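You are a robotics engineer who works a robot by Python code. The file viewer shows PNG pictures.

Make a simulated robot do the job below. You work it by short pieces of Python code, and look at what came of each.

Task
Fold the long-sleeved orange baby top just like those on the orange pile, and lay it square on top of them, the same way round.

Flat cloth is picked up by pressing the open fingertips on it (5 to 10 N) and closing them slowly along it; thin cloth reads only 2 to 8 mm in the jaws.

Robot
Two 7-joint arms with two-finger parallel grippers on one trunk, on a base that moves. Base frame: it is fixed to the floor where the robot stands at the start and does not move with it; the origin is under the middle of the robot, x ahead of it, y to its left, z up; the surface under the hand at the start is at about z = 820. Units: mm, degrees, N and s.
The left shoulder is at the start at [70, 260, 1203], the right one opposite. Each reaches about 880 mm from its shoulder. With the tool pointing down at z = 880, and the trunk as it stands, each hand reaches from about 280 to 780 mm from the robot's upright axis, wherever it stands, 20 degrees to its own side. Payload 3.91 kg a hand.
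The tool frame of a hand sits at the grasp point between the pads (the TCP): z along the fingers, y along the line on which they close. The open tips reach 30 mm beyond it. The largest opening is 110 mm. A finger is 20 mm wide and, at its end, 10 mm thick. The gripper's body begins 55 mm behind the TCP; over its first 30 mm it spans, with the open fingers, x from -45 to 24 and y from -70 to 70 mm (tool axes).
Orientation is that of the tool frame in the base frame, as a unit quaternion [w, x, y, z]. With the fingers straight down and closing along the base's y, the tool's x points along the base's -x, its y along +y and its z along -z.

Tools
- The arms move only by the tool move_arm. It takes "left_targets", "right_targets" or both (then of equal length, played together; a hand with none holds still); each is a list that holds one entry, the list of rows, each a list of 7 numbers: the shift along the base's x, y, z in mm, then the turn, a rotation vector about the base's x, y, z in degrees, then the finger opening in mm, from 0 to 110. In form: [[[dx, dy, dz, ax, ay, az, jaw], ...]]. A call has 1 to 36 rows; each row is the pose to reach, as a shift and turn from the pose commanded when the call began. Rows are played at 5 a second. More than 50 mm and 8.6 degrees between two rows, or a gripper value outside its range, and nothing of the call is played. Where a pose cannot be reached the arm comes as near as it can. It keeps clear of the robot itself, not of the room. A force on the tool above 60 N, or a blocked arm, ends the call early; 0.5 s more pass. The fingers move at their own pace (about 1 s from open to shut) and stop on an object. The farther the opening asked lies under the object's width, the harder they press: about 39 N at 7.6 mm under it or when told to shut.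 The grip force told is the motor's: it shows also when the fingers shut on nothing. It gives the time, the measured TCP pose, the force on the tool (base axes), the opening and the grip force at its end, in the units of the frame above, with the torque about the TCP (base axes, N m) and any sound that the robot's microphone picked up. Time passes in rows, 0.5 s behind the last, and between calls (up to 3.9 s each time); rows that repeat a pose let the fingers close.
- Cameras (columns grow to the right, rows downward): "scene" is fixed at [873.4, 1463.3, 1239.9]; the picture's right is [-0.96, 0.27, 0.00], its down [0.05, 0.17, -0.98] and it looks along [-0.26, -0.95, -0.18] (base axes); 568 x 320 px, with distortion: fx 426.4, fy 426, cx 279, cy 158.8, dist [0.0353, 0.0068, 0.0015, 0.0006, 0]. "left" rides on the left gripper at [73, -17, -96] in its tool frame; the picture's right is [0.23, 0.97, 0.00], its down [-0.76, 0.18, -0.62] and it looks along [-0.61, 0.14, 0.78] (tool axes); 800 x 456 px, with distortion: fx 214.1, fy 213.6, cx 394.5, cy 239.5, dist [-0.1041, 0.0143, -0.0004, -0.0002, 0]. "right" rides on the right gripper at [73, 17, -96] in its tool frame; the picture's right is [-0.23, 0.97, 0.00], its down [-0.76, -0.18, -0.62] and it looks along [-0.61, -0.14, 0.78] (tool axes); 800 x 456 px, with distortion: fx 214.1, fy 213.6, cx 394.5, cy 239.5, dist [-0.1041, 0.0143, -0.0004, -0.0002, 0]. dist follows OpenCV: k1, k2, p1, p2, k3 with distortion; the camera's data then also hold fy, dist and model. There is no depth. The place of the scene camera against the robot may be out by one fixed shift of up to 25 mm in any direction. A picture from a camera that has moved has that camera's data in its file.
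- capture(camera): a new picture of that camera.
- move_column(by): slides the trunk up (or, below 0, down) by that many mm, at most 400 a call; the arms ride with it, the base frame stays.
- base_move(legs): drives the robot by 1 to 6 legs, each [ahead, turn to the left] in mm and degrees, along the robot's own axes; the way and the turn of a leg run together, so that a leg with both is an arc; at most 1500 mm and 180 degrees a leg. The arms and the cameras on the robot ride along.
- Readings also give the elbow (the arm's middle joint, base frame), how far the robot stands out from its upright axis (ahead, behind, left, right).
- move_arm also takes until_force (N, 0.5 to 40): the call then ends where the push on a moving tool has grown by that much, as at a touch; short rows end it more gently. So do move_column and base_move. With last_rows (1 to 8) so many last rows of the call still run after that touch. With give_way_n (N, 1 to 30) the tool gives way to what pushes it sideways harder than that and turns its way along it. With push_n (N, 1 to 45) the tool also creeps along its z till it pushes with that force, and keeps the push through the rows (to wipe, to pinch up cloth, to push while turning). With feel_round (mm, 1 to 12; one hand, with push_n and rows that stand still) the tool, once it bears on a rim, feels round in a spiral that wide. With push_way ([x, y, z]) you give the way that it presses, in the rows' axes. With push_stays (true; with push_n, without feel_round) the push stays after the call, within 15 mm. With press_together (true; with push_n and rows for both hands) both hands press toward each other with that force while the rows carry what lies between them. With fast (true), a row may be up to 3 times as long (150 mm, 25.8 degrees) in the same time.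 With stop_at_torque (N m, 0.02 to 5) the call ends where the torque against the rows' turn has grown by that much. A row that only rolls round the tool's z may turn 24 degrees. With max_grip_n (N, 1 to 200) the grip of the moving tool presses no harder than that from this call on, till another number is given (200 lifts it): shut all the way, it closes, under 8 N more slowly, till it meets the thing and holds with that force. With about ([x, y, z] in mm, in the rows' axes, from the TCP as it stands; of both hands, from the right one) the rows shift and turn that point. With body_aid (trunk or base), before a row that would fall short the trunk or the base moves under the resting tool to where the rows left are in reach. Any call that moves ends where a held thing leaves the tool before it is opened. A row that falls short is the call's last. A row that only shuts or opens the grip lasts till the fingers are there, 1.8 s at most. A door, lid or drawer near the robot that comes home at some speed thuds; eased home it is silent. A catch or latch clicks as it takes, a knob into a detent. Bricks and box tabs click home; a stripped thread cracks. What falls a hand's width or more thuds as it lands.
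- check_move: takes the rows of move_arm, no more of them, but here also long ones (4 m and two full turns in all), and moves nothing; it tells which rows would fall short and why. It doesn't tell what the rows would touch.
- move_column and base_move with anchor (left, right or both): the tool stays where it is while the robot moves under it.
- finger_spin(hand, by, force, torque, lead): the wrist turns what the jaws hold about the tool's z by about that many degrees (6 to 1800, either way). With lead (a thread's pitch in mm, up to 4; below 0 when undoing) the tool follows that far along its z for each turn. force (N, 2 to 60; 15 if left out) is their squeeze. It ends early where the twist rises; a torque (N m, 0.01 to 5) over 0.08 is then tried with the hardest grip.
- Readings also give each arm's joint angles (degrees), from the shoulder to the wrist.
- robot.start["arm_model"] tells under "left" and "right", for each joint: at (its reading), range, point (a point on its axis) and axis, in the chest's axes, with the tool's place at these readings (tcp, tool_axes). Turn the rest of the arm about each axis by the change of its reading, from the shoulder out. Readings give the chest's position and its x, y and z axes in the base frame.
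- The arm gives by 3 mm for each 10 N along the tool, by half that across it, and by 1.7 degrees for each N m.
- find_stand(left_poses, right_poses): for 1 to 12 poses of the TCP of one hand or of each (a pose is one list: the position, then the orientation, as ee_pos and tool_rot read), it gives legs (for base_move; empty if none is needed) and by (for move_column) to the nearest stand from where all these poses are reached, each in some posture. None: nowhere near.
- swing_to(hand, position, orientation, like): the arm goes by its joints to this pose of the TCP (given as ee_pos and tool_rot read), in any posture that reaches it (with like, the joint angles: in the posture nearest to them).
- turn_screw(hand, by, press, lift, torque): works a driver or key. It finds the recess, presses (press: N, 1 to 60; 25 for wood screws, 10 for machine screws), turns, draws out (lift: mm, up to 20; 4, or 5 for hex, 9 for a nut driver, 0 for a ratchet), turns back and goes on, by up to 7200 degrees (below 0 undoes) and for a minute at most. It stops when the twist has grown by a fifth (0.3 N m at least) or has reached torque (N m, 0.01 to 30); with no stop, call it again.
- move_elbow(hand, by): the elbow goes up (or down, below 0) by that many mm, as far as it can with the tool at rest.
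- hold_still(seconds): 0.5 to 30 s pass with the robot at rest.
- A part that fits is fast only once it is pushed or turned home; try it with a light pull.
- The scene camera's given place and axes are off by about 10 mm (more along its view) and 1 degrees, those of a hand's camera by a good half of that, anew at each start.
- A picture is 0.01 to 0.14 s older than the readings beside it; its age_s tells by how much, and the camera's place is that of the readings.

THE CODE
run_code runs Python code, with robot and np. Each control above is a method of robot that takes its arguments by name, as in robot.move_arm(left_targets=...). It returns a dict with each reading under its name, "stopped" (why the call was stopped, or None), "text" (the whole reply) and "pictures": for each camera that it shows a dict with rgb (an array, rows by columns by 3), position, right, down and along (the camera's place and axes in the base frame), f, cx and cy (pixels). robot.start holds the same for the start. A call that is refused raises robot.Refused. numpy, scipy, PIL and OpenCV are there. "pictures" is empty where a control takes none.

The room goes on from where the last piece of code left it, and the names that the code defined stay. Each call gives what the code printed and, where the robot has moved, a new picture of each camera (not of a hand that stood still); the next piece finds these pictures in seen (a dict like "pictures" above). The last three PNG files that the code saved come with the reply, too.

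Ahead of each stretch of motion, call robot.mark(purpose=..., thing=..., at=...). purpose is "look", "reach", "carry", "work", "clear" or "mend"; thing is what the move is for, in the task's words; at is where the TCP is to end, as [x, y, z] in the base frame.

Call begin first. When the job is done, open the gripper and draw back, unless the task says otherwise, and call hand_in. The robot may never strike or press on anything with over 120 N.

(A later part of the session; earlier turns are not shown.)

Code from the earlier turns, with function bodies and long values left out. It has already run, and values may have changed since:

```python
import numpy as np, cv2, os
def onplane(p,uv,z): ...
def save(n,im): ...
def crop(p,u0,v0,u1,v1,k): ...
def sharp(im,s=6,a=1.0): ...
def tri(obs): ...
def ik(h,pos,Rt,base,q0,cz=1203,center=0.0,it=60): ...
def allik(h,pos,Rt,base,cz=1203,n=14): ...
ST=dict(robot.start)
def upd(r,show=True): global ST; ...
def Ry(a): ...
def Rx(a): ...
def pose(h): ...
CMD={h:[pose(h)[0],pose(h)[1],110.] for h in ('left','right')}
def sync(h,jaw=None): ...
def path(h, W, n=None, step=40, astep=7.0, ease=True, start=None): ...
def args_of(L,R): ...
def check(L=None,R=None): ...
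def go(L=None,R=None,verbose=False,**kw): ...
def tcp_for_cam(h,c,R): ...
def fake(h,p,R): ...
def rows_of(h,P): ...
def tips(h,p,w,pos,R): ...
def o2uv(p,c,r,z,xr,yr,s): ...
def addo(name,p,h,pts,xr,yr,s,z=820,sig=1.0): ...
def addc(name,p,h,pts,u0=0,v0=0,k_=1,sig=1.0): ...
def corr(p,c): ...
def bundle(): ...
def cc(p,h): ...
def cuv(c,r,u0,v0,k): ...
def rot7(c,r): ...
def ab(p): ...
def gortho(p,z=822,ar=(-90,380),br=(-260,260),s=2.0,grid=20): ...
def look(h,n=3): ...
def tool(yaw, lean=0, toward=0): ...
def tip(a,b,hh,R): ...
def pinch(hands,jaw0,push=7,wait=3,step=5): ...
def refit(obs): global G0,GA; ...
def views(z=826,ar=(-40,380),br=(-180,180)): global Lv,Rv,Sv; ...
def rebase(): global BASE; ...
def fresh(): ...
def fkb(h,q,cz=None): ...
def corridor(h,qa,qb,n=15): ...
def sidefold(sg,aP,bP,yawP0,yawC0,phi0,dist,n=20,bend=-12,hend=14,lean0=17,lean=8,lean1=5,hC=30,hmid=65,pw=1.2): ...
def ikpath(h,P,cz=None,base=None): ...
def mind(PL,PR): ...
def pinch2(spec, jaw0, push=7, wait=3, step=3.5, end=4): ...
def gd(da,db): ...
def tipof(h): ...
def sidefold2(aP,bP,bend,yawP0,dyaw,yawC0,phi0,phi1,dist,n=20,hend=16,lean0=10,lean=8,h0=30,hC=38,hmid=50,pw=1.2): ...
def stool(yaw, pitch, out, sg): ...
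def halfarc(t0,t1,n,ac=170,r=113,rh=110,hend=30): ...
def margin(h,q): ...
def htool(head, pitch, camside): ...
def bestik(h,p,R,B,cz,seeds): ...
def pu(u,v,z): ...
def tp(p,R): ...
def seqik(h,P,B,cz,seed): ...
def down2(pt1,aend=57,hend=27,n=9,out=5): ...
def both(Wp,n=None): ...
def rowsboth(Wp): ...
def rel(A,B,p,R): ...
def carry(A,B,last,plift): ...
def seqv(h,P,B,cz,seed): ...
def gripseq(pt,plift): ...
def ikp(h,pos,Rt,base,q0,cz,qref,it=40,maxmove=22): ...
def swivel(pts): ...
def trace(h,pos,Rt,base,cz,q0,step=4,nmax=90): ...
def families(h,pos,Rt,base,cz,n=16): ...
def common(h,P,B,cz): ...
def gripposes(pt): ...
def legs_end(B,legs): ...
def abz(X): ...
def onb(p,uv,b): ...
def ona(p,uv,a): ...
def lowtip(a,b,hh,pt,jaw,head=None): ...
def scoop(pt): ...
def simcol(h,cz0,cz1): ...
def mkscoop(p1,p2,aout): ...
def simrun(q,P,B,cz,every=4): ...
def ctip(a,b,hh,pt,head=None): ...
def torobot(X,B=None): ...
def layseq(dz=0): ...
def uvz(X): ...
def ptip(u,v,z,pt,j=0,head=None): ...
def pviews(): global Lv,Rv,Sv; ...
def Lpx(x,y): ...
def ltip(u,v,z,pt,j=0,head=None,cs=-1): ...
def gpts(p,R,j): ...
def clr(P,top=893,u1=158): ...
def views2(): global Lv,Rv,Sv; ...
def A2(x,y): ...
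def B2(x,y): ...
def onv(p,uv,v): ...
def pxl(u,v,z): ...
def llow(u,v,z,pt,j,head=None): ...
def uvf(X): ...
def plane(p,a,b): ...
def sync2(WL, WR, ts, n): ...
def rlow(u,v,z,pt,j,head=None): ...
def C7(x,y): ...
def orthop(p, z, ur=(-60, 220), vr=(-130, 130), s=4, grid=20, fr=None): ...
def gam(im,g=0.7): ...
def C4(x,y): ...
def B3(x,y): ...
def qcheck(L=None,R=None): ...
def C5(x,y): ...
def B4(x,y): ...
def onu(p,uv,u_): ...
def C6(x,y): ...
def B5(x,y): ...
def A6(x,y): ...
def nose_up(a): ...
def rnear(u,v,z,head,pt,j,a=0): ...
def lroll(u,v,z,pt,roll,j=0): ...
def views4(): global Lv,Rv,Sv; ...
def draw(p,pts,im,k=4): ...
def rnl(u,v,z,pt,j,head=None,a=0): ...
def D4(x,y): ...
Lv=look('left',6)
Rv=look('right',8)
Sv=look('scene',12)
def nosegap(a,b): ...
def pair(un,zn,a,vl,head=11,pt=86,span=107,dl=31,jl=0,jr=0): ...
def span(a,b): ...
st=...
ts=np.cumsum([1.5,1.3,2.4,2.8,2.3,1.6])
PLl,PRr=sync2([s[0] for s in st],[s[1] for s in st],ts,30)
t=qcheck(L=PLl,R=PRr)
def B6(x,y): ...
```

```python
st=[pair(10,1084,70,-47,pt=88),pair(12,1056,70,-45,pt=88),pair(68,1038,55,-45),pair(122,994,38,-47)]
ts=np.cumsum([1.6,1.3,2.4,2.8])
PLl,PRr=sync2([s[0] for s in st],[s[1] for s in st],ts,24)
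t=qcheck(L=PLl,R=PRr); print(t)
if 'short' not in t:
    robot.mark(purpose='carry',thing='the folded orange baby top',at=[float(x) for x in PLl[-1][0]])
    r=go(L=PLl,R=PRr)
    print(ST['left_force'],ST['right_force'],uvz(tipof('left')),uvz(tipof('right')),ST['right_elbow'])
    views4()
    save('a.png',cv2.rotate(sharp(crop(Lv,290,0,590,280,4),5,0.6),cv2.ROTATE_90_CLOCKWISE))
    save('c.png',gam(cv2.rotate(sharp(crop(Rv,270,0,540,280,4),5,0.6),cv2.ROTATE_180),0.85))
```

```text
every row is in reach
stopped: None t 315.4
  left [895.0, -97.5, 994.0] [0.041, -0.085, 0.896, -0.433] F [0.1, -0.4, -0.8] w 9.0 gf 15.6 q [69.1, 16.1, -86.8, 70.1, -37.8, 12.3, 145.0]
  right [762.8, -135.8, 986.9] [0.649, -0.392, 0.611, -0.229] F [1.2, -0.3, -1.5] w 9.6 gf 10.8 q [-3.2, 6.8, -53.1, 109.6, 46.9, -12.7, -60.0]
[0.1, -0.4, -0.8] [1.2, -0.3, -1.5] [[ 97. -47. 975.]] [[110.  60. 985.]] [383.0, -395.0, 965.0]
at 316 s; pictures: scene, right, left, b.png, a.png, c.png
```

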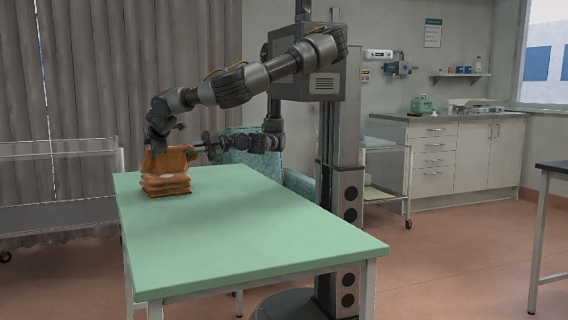

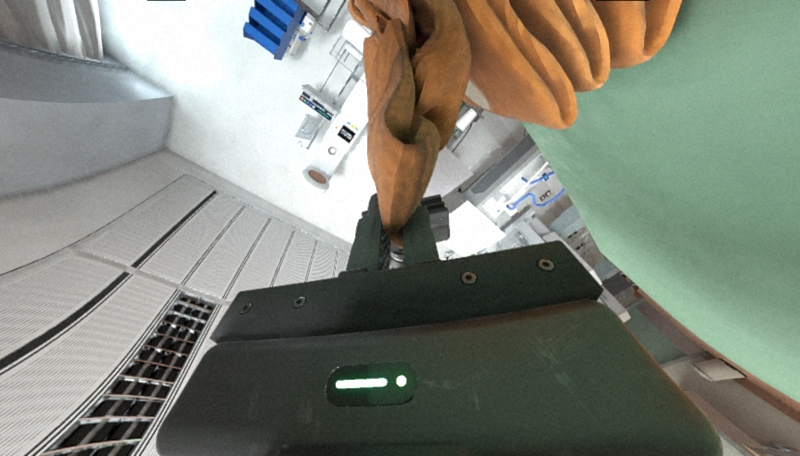

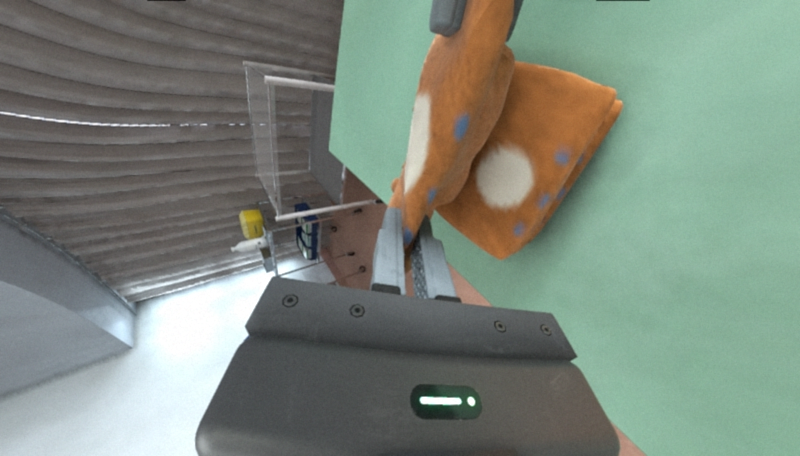

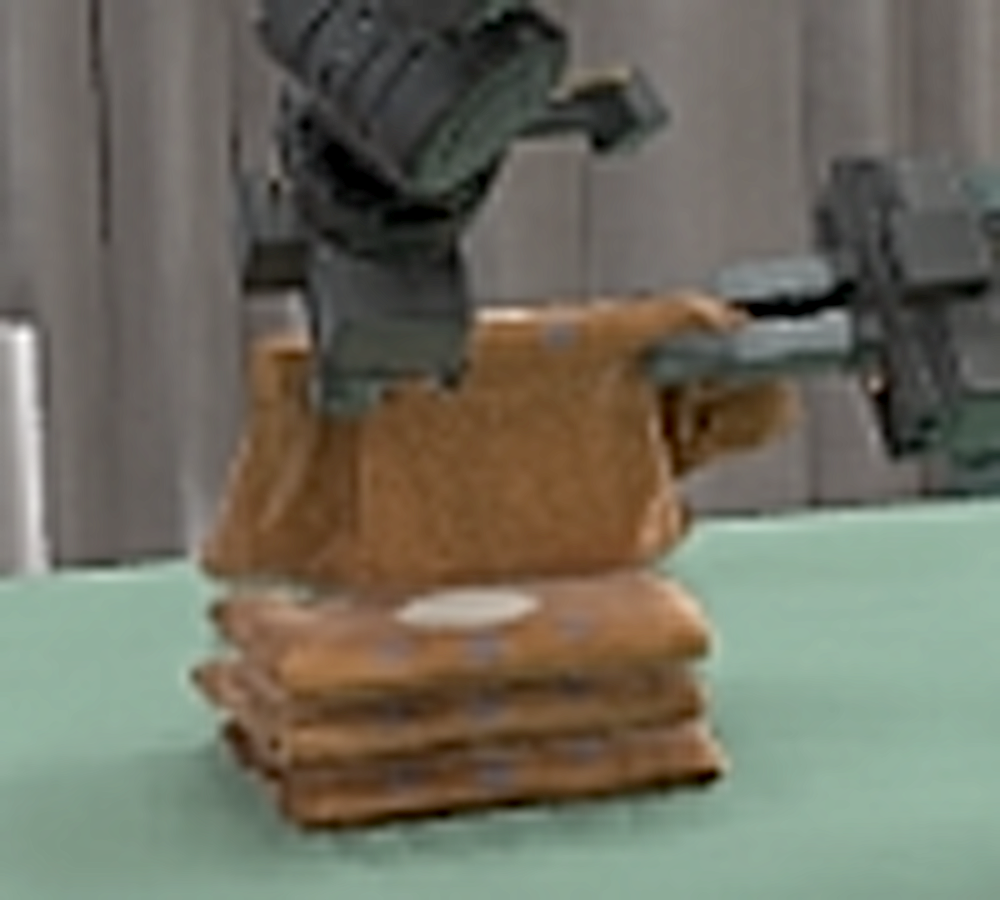

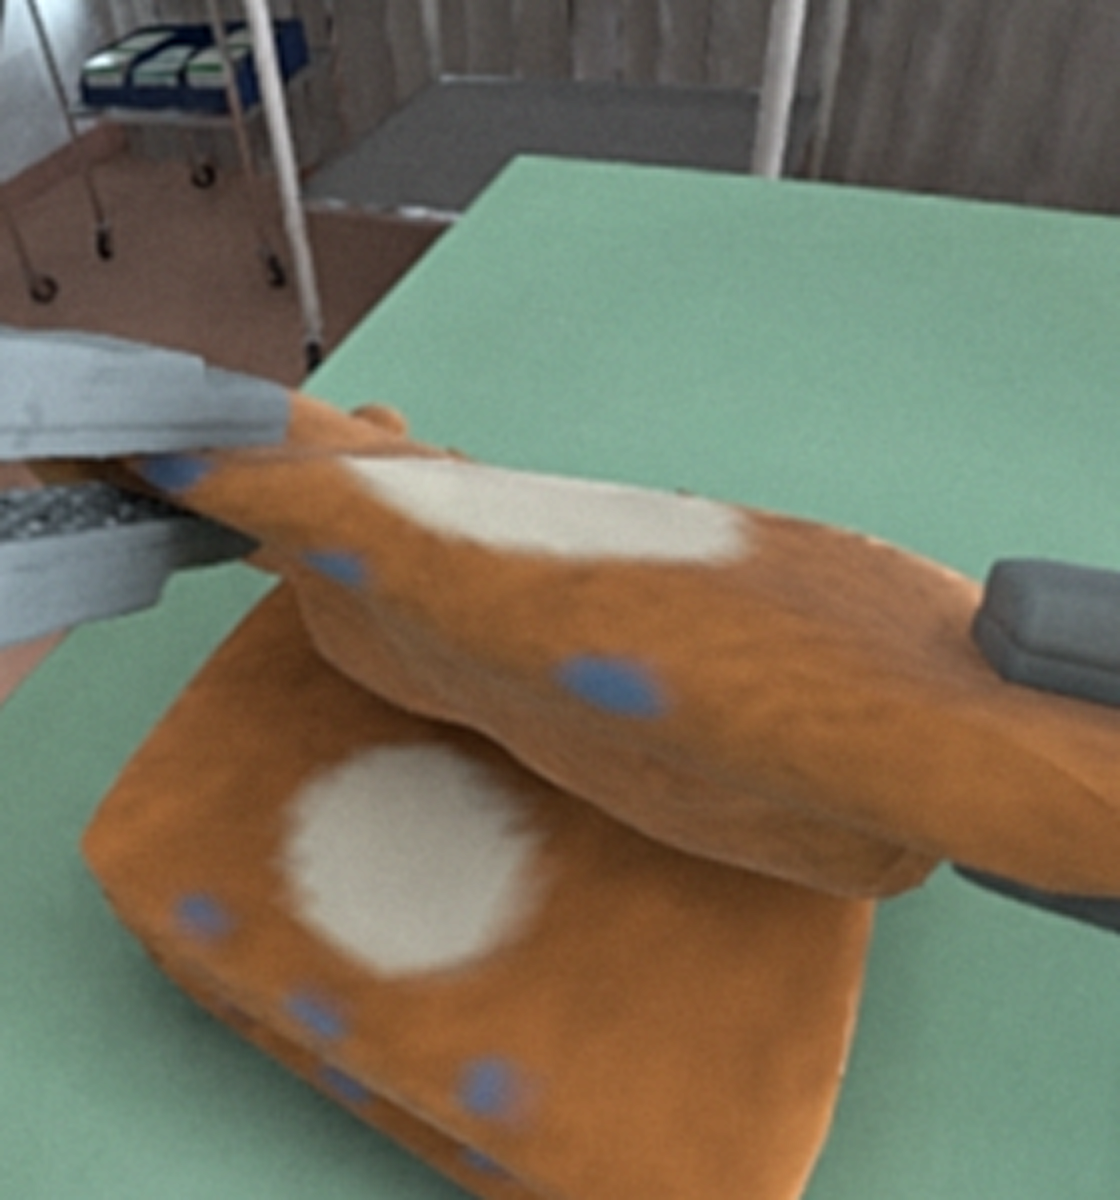

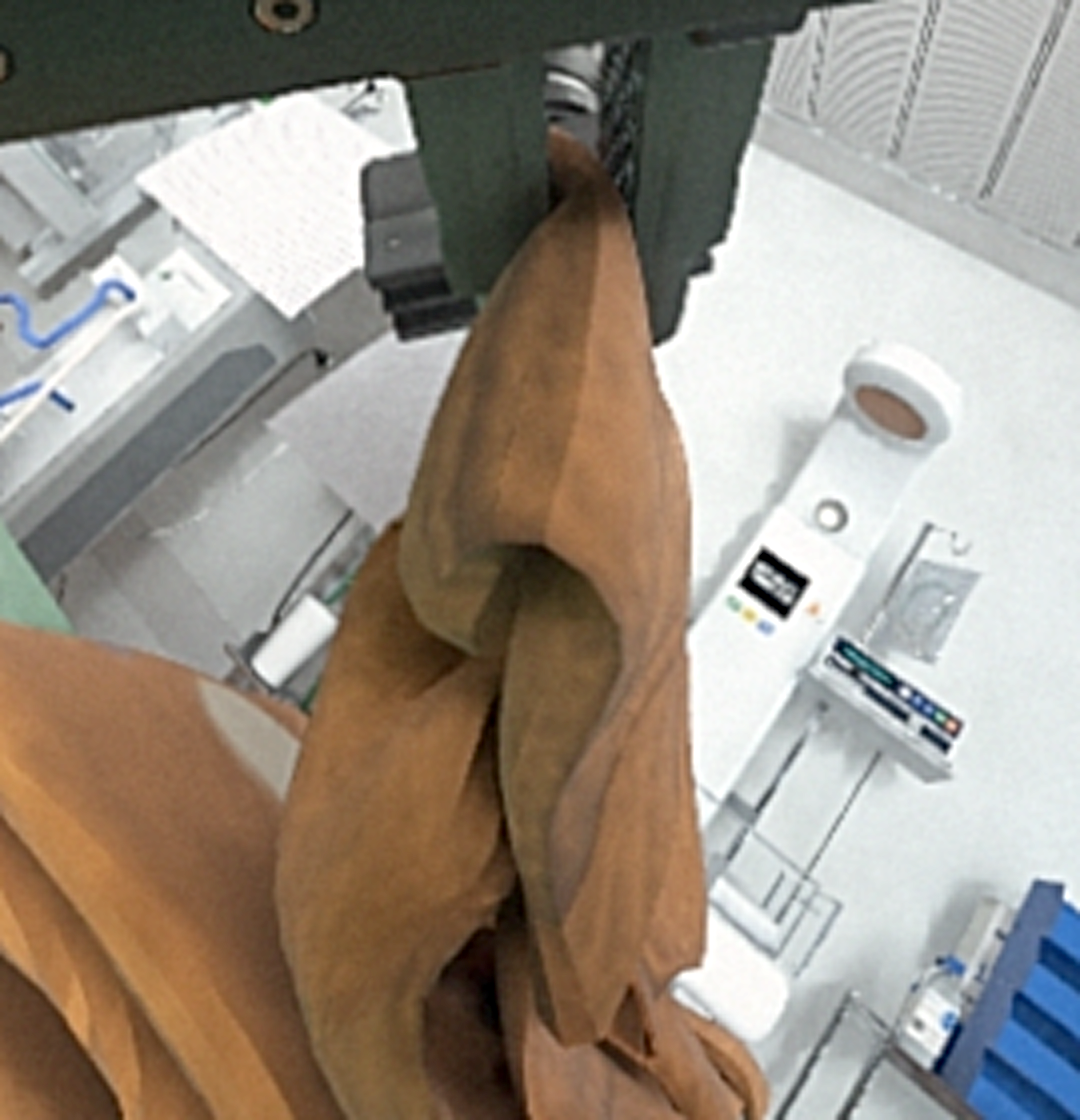

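```python
views4()
print(tipof('left'), tipof('right'))
```

```text
[ 899.41594418 -120.5871958   975.35916238] [ 791.96013659 -128.93496438  985.30071275]
at 316 s; pictures: a.png, b.png, c.png
```

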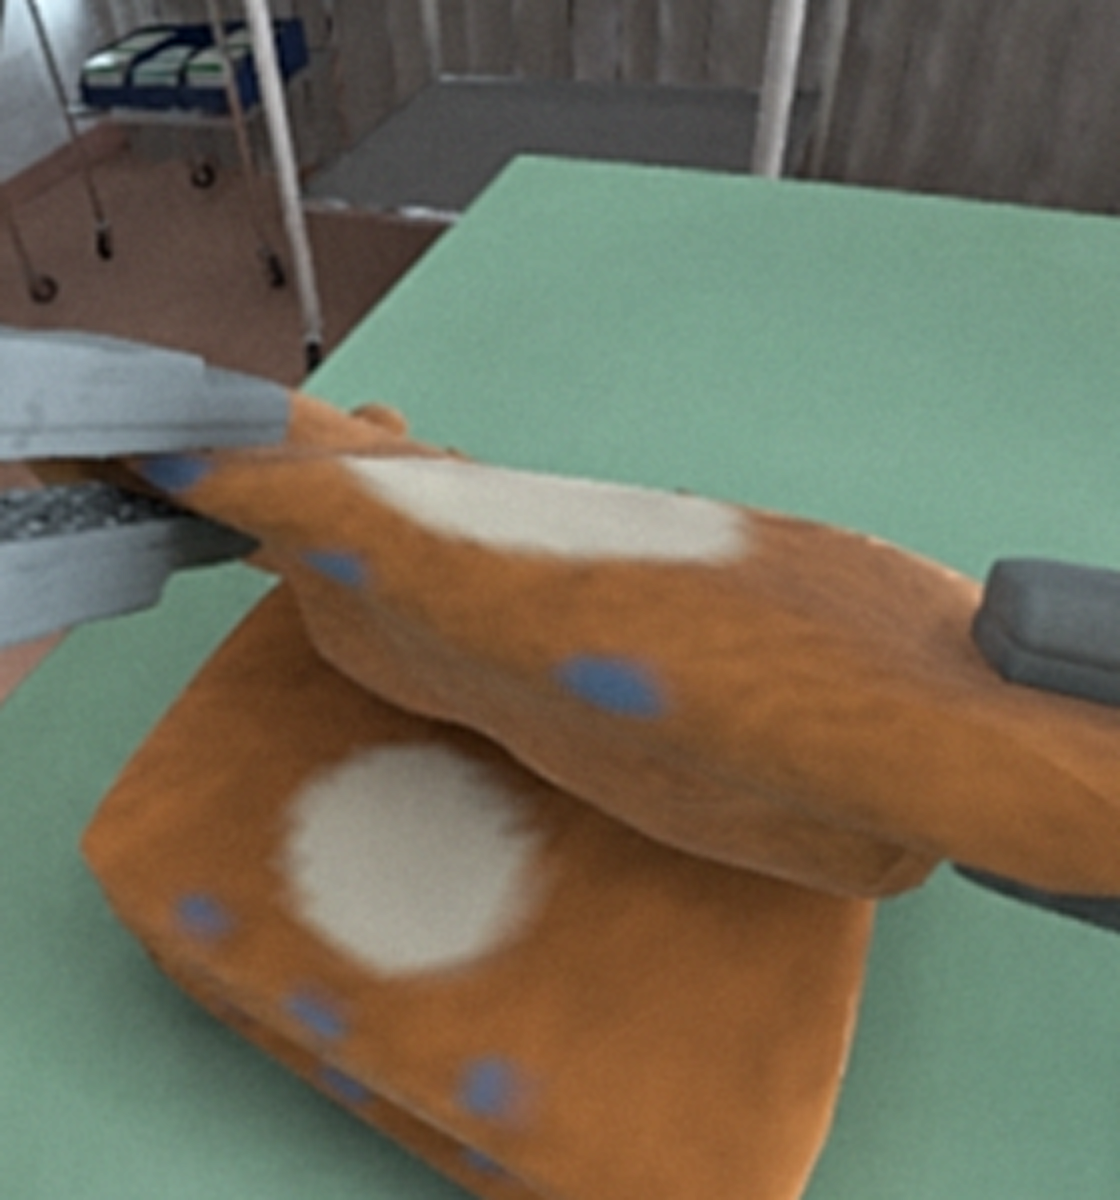

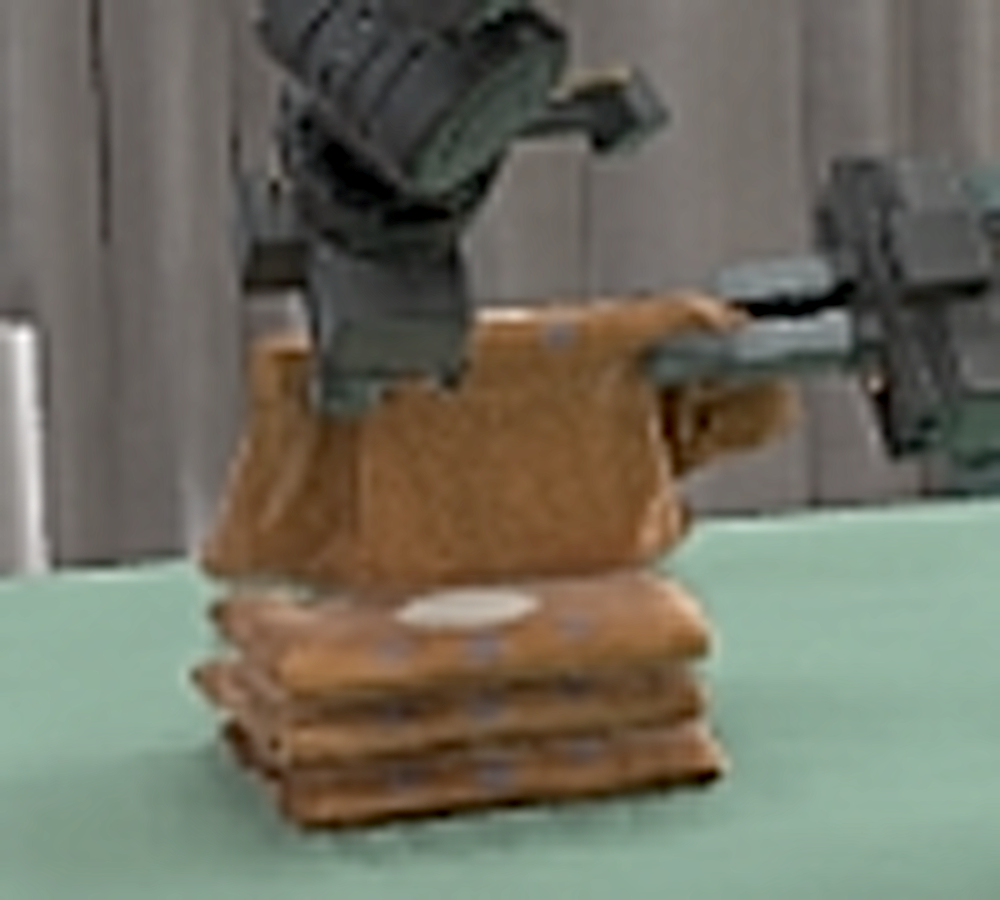

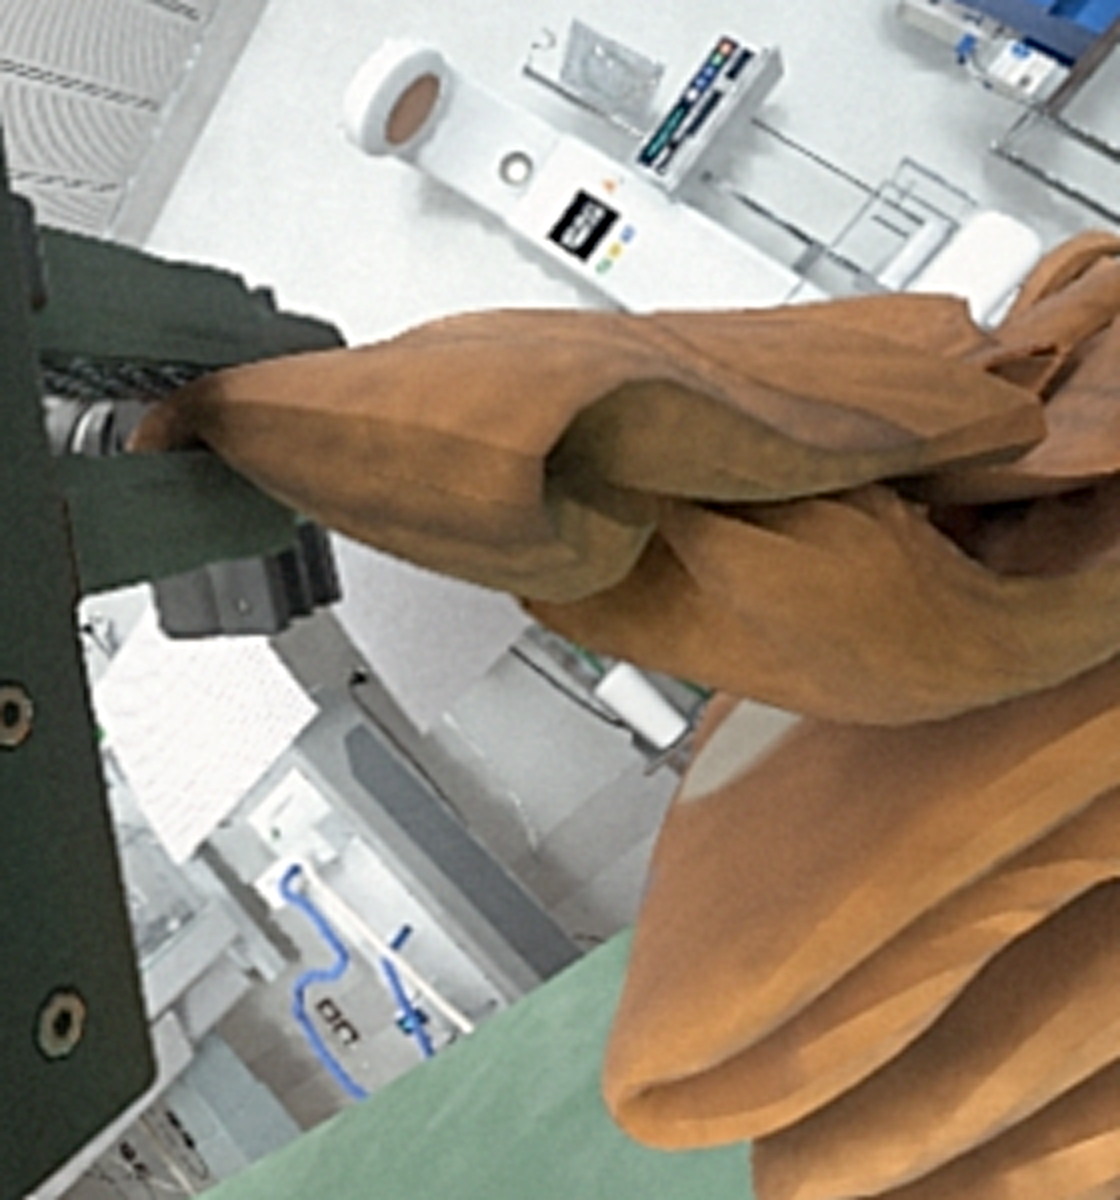

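```python
st=[pair(153,948,24,-49,pt=85),pair(168,922,13,-49,pt=84)]
PLl,PRr=sync2([s[0] for s in st],[s[1] for s in st],[0.62,1.0],12)
t=qcheck(L=PLl,R=PRr); print(t)
print(clr(PLl)); print(clr(PRr))
```

```text
every row is in reach
[(73, 147), (68, 142), (61, 132), (54, 121), (47, 110), (41, 99), (34, 89), (28, 77), (22, 66), (16, 56), (12, 49), (11, 47)]
[(71, 99), (67, 94), (60, 86), (53, 78), (46, 71), (39, 64), (32, 57), (26, 51), (20, 45), (14, 39), (10, 36), (9, 35)]
at 316 s; pictures: scene
```

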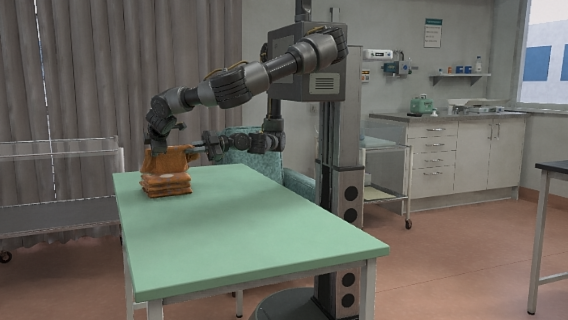

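```python
robot.mark(purpose="carry",thing="folded orange baby top onto the orange pile",at=[float(x) for x in PLl[-1][0]])
r=go(L=PLl,R=PRr,verbose=True)
views4()
print(uvz(tipof('left')), uvz(tipof('right')))
```

```text
stopped: None t 318.3
  left [888.4, -52.4, 922.3] [0.06, -0.073, 0.781, -0.618] F [0.3, -0.2, -0.8] w 9.0 gf 14.5 q [53.1, 17.3, -81.9, 51.6, -20.9, 41.7, 129.2]
  right [756.9, -92.7, 922.3] [0.567, -0.521, 0.528, -0.36] F [1.1, 0.0, -1.1] w 9.6 gf 11.7 q [-0.8, 1.6, -58.2, 93.1, 51.7, -6.7, -78.0]
t: 318.3
left_ee_pos: [888.4, -52.4, 922.3]
left_tool_rot: [0.06, -0.073, 0.781, -0.618]
left_force: [0.3, -0.2, -0.8]
left_torque: [-0.02, 0.05, -0.13]
left_gripper_width: 9.0
left_finger_force: 14.5
left_joint angles: [53.1, 17.3, -81.9, 51.6, -20.9, 41.7, 129.2]
left_elbow: [623.0, 255.0, 1125.0]
right_ee_pos: [756.9, -92.7, 922.3]
right_tool_rot: [0.567, -0.521, 0.528, -0.36]
right_force: [1.1, 0.0, -1.1]
right_torque: [0.07, -0.12, 0.02]
right_gripper_width: 9.6
right_finger_force: 11.7
right_joint angles: [-0.8, 1.6, -58.2, 93.1, 51.7, -6.7, -78.0]
right_elbow: [393.0, -358.0, 965.0]
left joints allow a turn about the tool's z of: [360.0, -90.0]
right joints allow a turn about the tool's z of: [110.0, -110.0]
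trunk travel left (down, up): [-854.0, 86.0]
robot x, y, heading: [288.5, -120.0, 5.7]
stands out: [650.0, 280.0, 420.0, 330.0]
chest position: [289.2, -122.2, 1344.5]
chest axes: [[0.9953, 0.0967, -0.0003], [-0.0967, 0.9953, 0.0001], [0.0003, 0.0, 1.0]]
[[137. -49. 915.]] [[152.  58. 919.]]
at 318 s; pictures: scene, right, left, a.png, b.png, c.png
```

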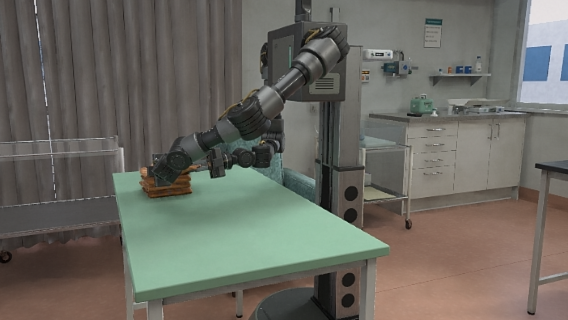

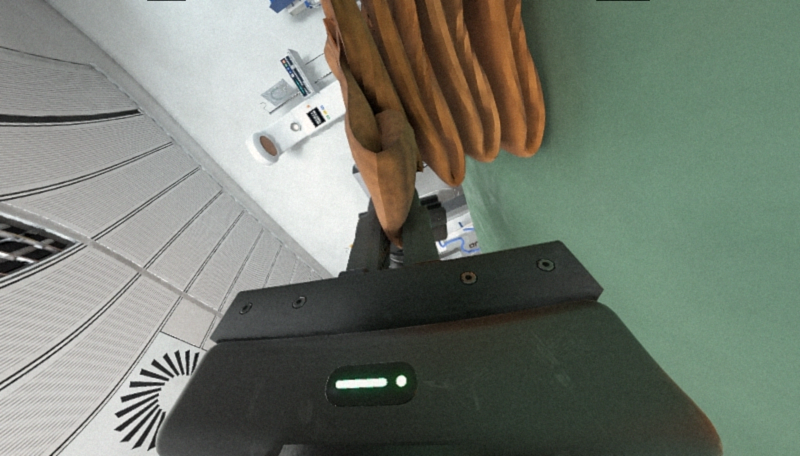

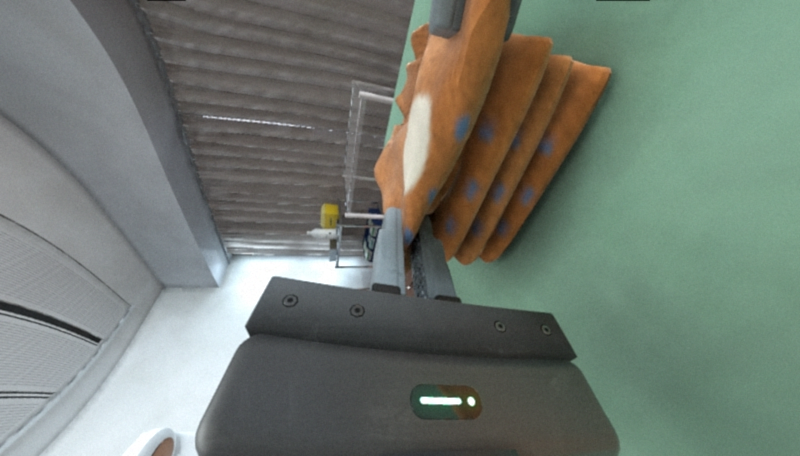

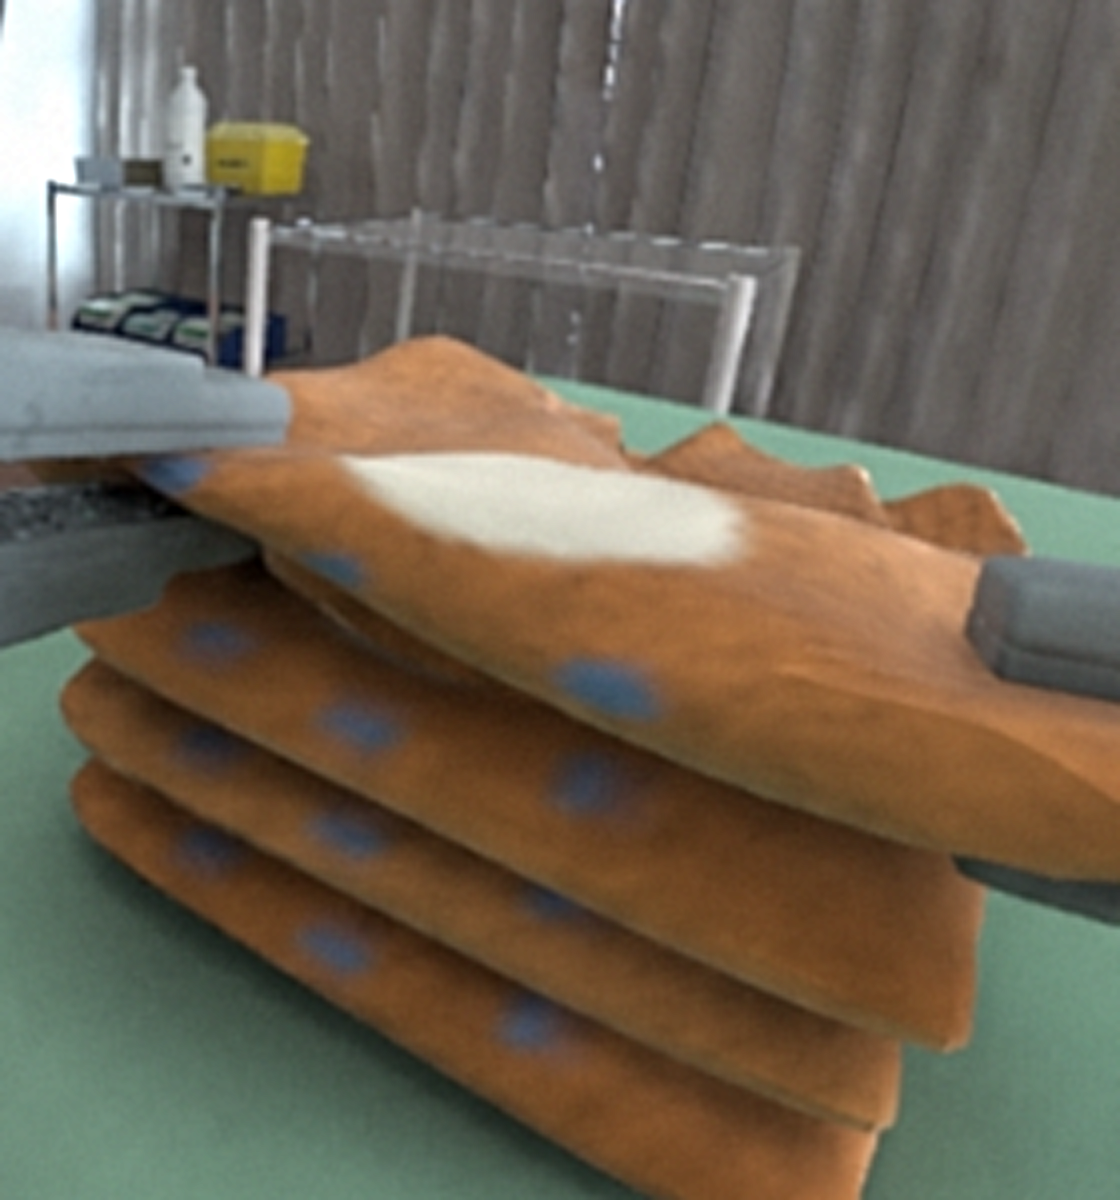

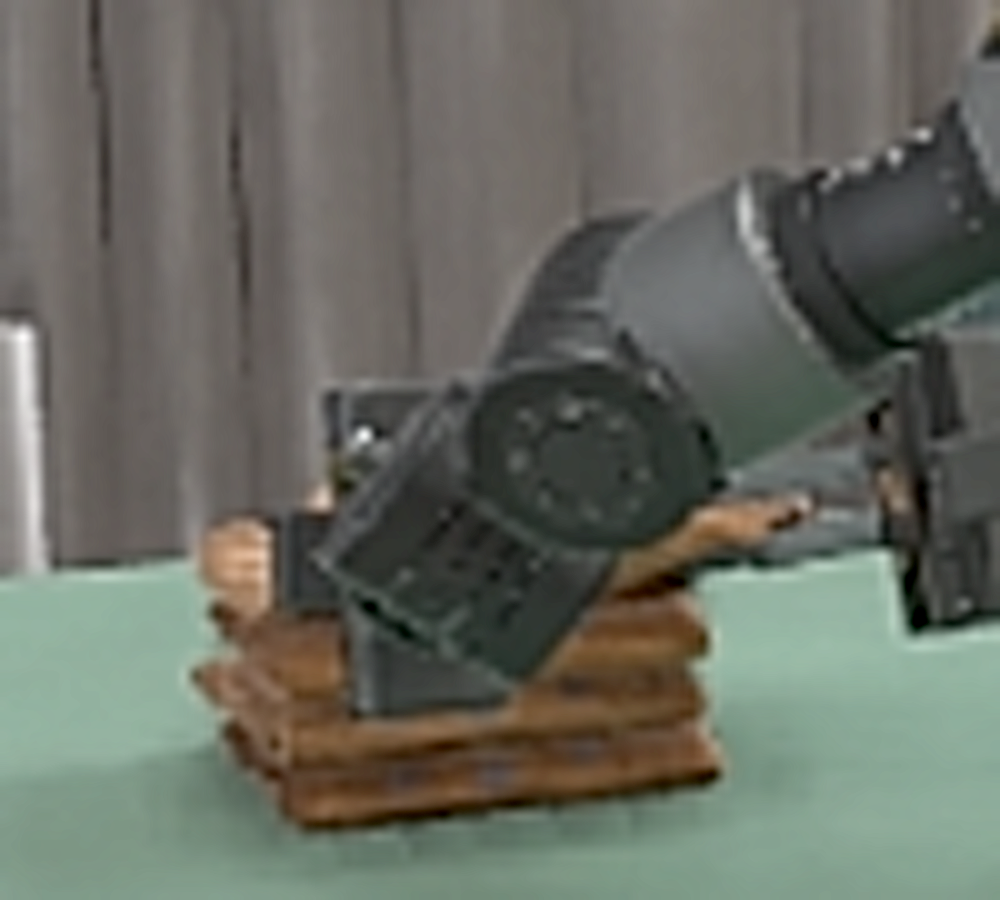

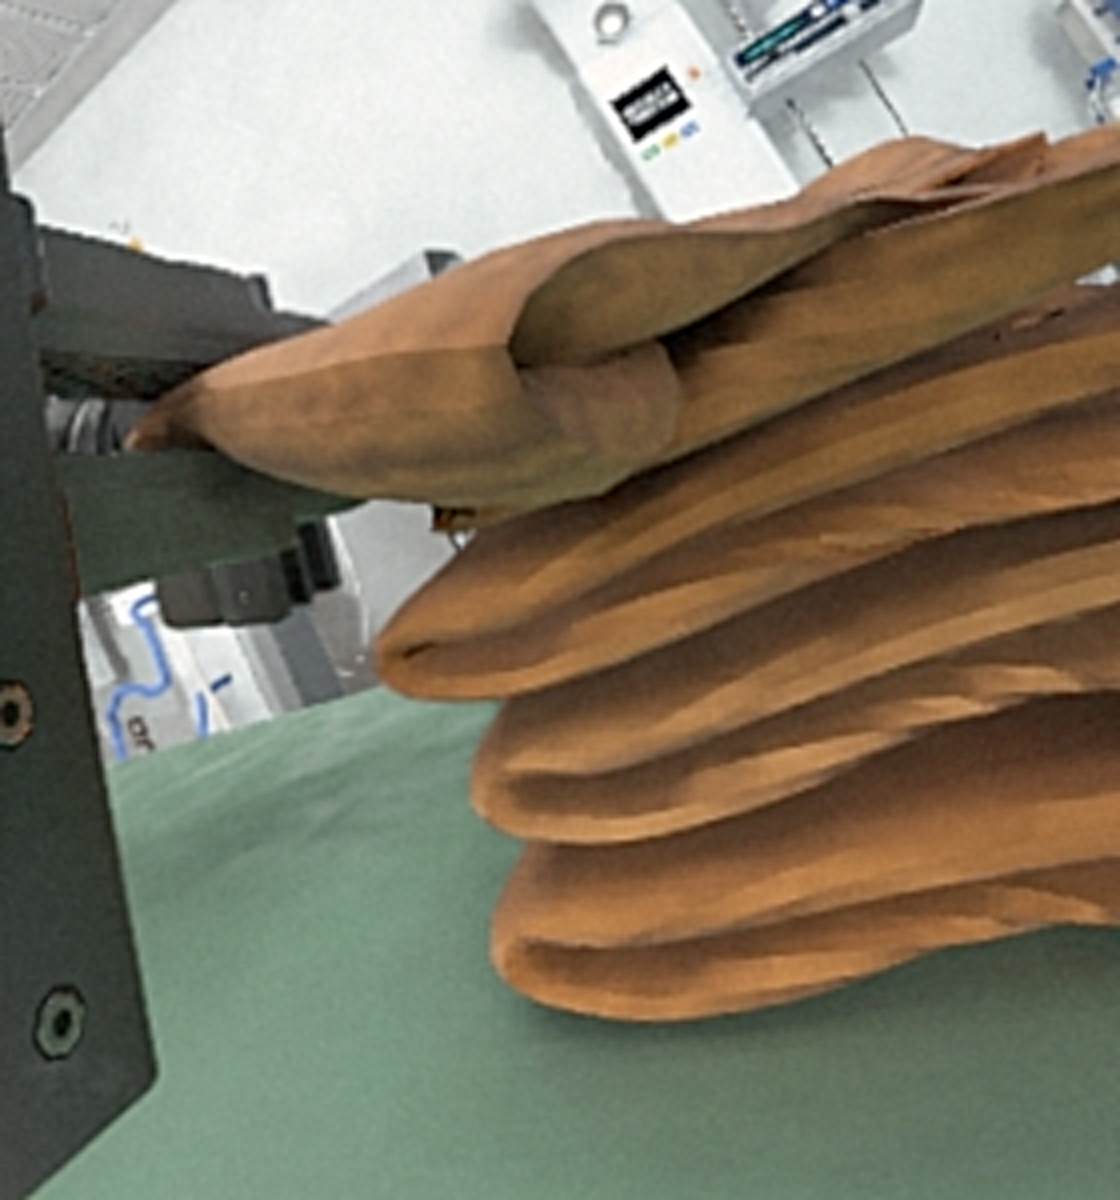

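```python
Rr=CMD['right'][1]; p=CMD['right'][0]
low=p+Rr.apply([0,9.6/2,30]); print(uvz(low))
ul,vl_,zl=uvz(low)[0]
op=[rnl(ul,vl_,zl-1,84,16,head=11,a=13),rnl(ul,vl_,zl-3,84,26,head=11,a=13),rnl(ul,vl_,zl-4,84,30,head=11,a=13),rnl(ul,vl_,zl-4,84,30,head=11,a=13)]
W=[rnl(ul+4,vl_+25,zl-5,84,30,head=11,a=13),rnl(ul+6,vl_+55,zl-4,84,30,head=11,a=13),rnear(140,125,965,11,55,40,5),rnear(115,20,985,11,6,60,0)]
P2=path('right',W,start=op[-1],step=22,astep=7)
PR=op+P2; print(len(PR)); print(qcheck(R=PR)); print(clr(PR))
```

```text
[[154.  59. 914.]]
23
right hand would fall short: row 14, 15, 16, 17, 18, 19, 20, 21, 22, 23 (row 14: the arm would meet the robot's body; short by 7.0 mm and 6.0 degrees; another posture of the arm reaches the last pose; with body_aid the robot looks for a place from which the rows are in reach)
[(4, 37), (2, 40), (1, 41), (1, 41), (2, 41), (4, 40), (4, 40), (22, 40), (34, 44), (41, 60), (50, 83), (62, 107), (72, 118), (79, 124), (82, 129), (82, 135), (81, 140), (80, 146), (80, 152), (82, 156), (86, 160), (87, 161), (88, 162)]
at 318 s; pictures: scene
```

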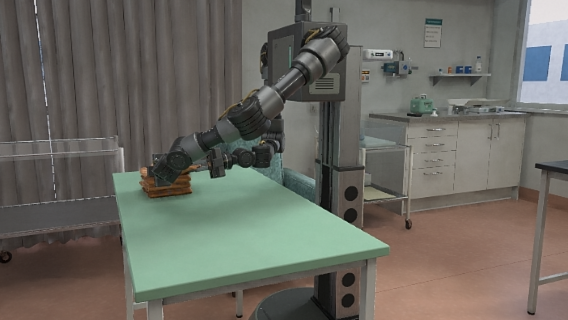

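```python
op=[rnl(ul,vl_,zl+0.5,84,16,head=11,a=13),rnl(ul,vl_,zl,84,26,head=11,a=13),rnl(ul,vl_,zl-1,84,30,head=11,a=13),rnl(ul,vl_,zl-1,84,30,head=11,a=13)]
W1=[rnl(ul+5,vl_+25,zl-1,84,30,head=11,a=13),rnl(ul+8,vl_+62,zl-1,84,30,head=11,a=13)]
P1=path('right',W1,start=op[-1],step=16)
PR=op+P1; print(len(PR)); print(qcheck(R=PR)); print(clr(PR))
for W2 in ([rnear(80,150,960,35,70,40,5),rnear(20,90,985,70,40,50,0),ptip(62,30,985,4,60)],
           [rnear(60,160,960,30,70,40,5),rnear(20,80,990,30,35,50,0),rnear(70,10,985,11,6,60,0)]):
    P2=path('right',W2,start=PR[-1],step=35,astep=7.5); print(len(P2))
    print(qcheck(R=(PR[::3]+[PR[-1]]+P2)[:36])); print(clr(P2))
```

```text
10
every row is in reach
[(5, 39), (5, 43), (4, 44), (4, 44), (6, 44), (8, 44), (11, 44), (22, 44), (34, 44), (39, 44)]
22
every row is in reach
[(41, 46), (45, 50), (53, 58), (62, 69), (71, 82), (79, 94), (84, 107), (84, 121), (80, 126), (76, 132), (73, 136), (70, 140), (70, 143), (72, 145), (74, 147), (76, 150), (79, 153), (83, 157), (85, 159), (88, 162), (89, 163), (89, 163)]
18
right hand would fall short: row 14 (row 14: the arm can't take that pose from this posture; short by 8.0 mm and 2.0 degrees; another posture of the arm reaches the last pose; with body_aid the robot looks for a place from which the rows are in reach)
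[(42, 46), (51, 52), (63, 62), (77, 76), (87, 91), (93, 106), (93, 122), (89, 132), (84, 140), (80, 147), (80, 151), (78, 152), (79, 153), (81, 155), (84, 158), (86, 160), (87, 161), (88, 162)]
at 318 s; pictures: scene
```

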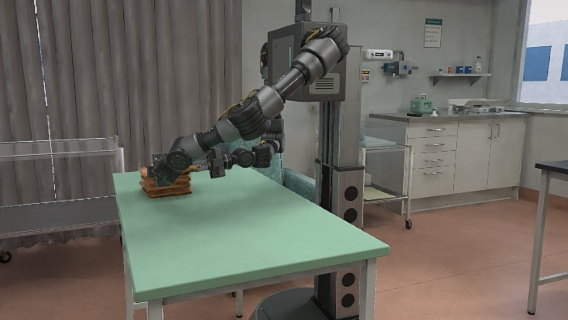

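```python
robot.mark(purpose="clear",thing="folded orange baby top",at=[float(x) for x in PR[-1][0]])
r=go(R=PR)
views4()
```

```text
stopped: None t 320.7
  left [888.3, -52.1, 922.4] [0.06, -0.074, 0.781, -0.618] F [0.9, -0.1, -0.8] w 9.0 gf 15.2 q [53.1, 17.3, -81.9, 51.6, -20.9, 41.6, 129.2]
  right [695.0, -99.3, 930.8] [0.566, -0.521, 0.528, -0.36] F [0.0, 0.5, -1.3] w 30.2 gf 0.0 q [-8.0, 3.0, -61.7, 100.7, 55.4, -3.6, -83.7]
at 321 s; pictures: scene, right, a.png, b.png, c.png
```

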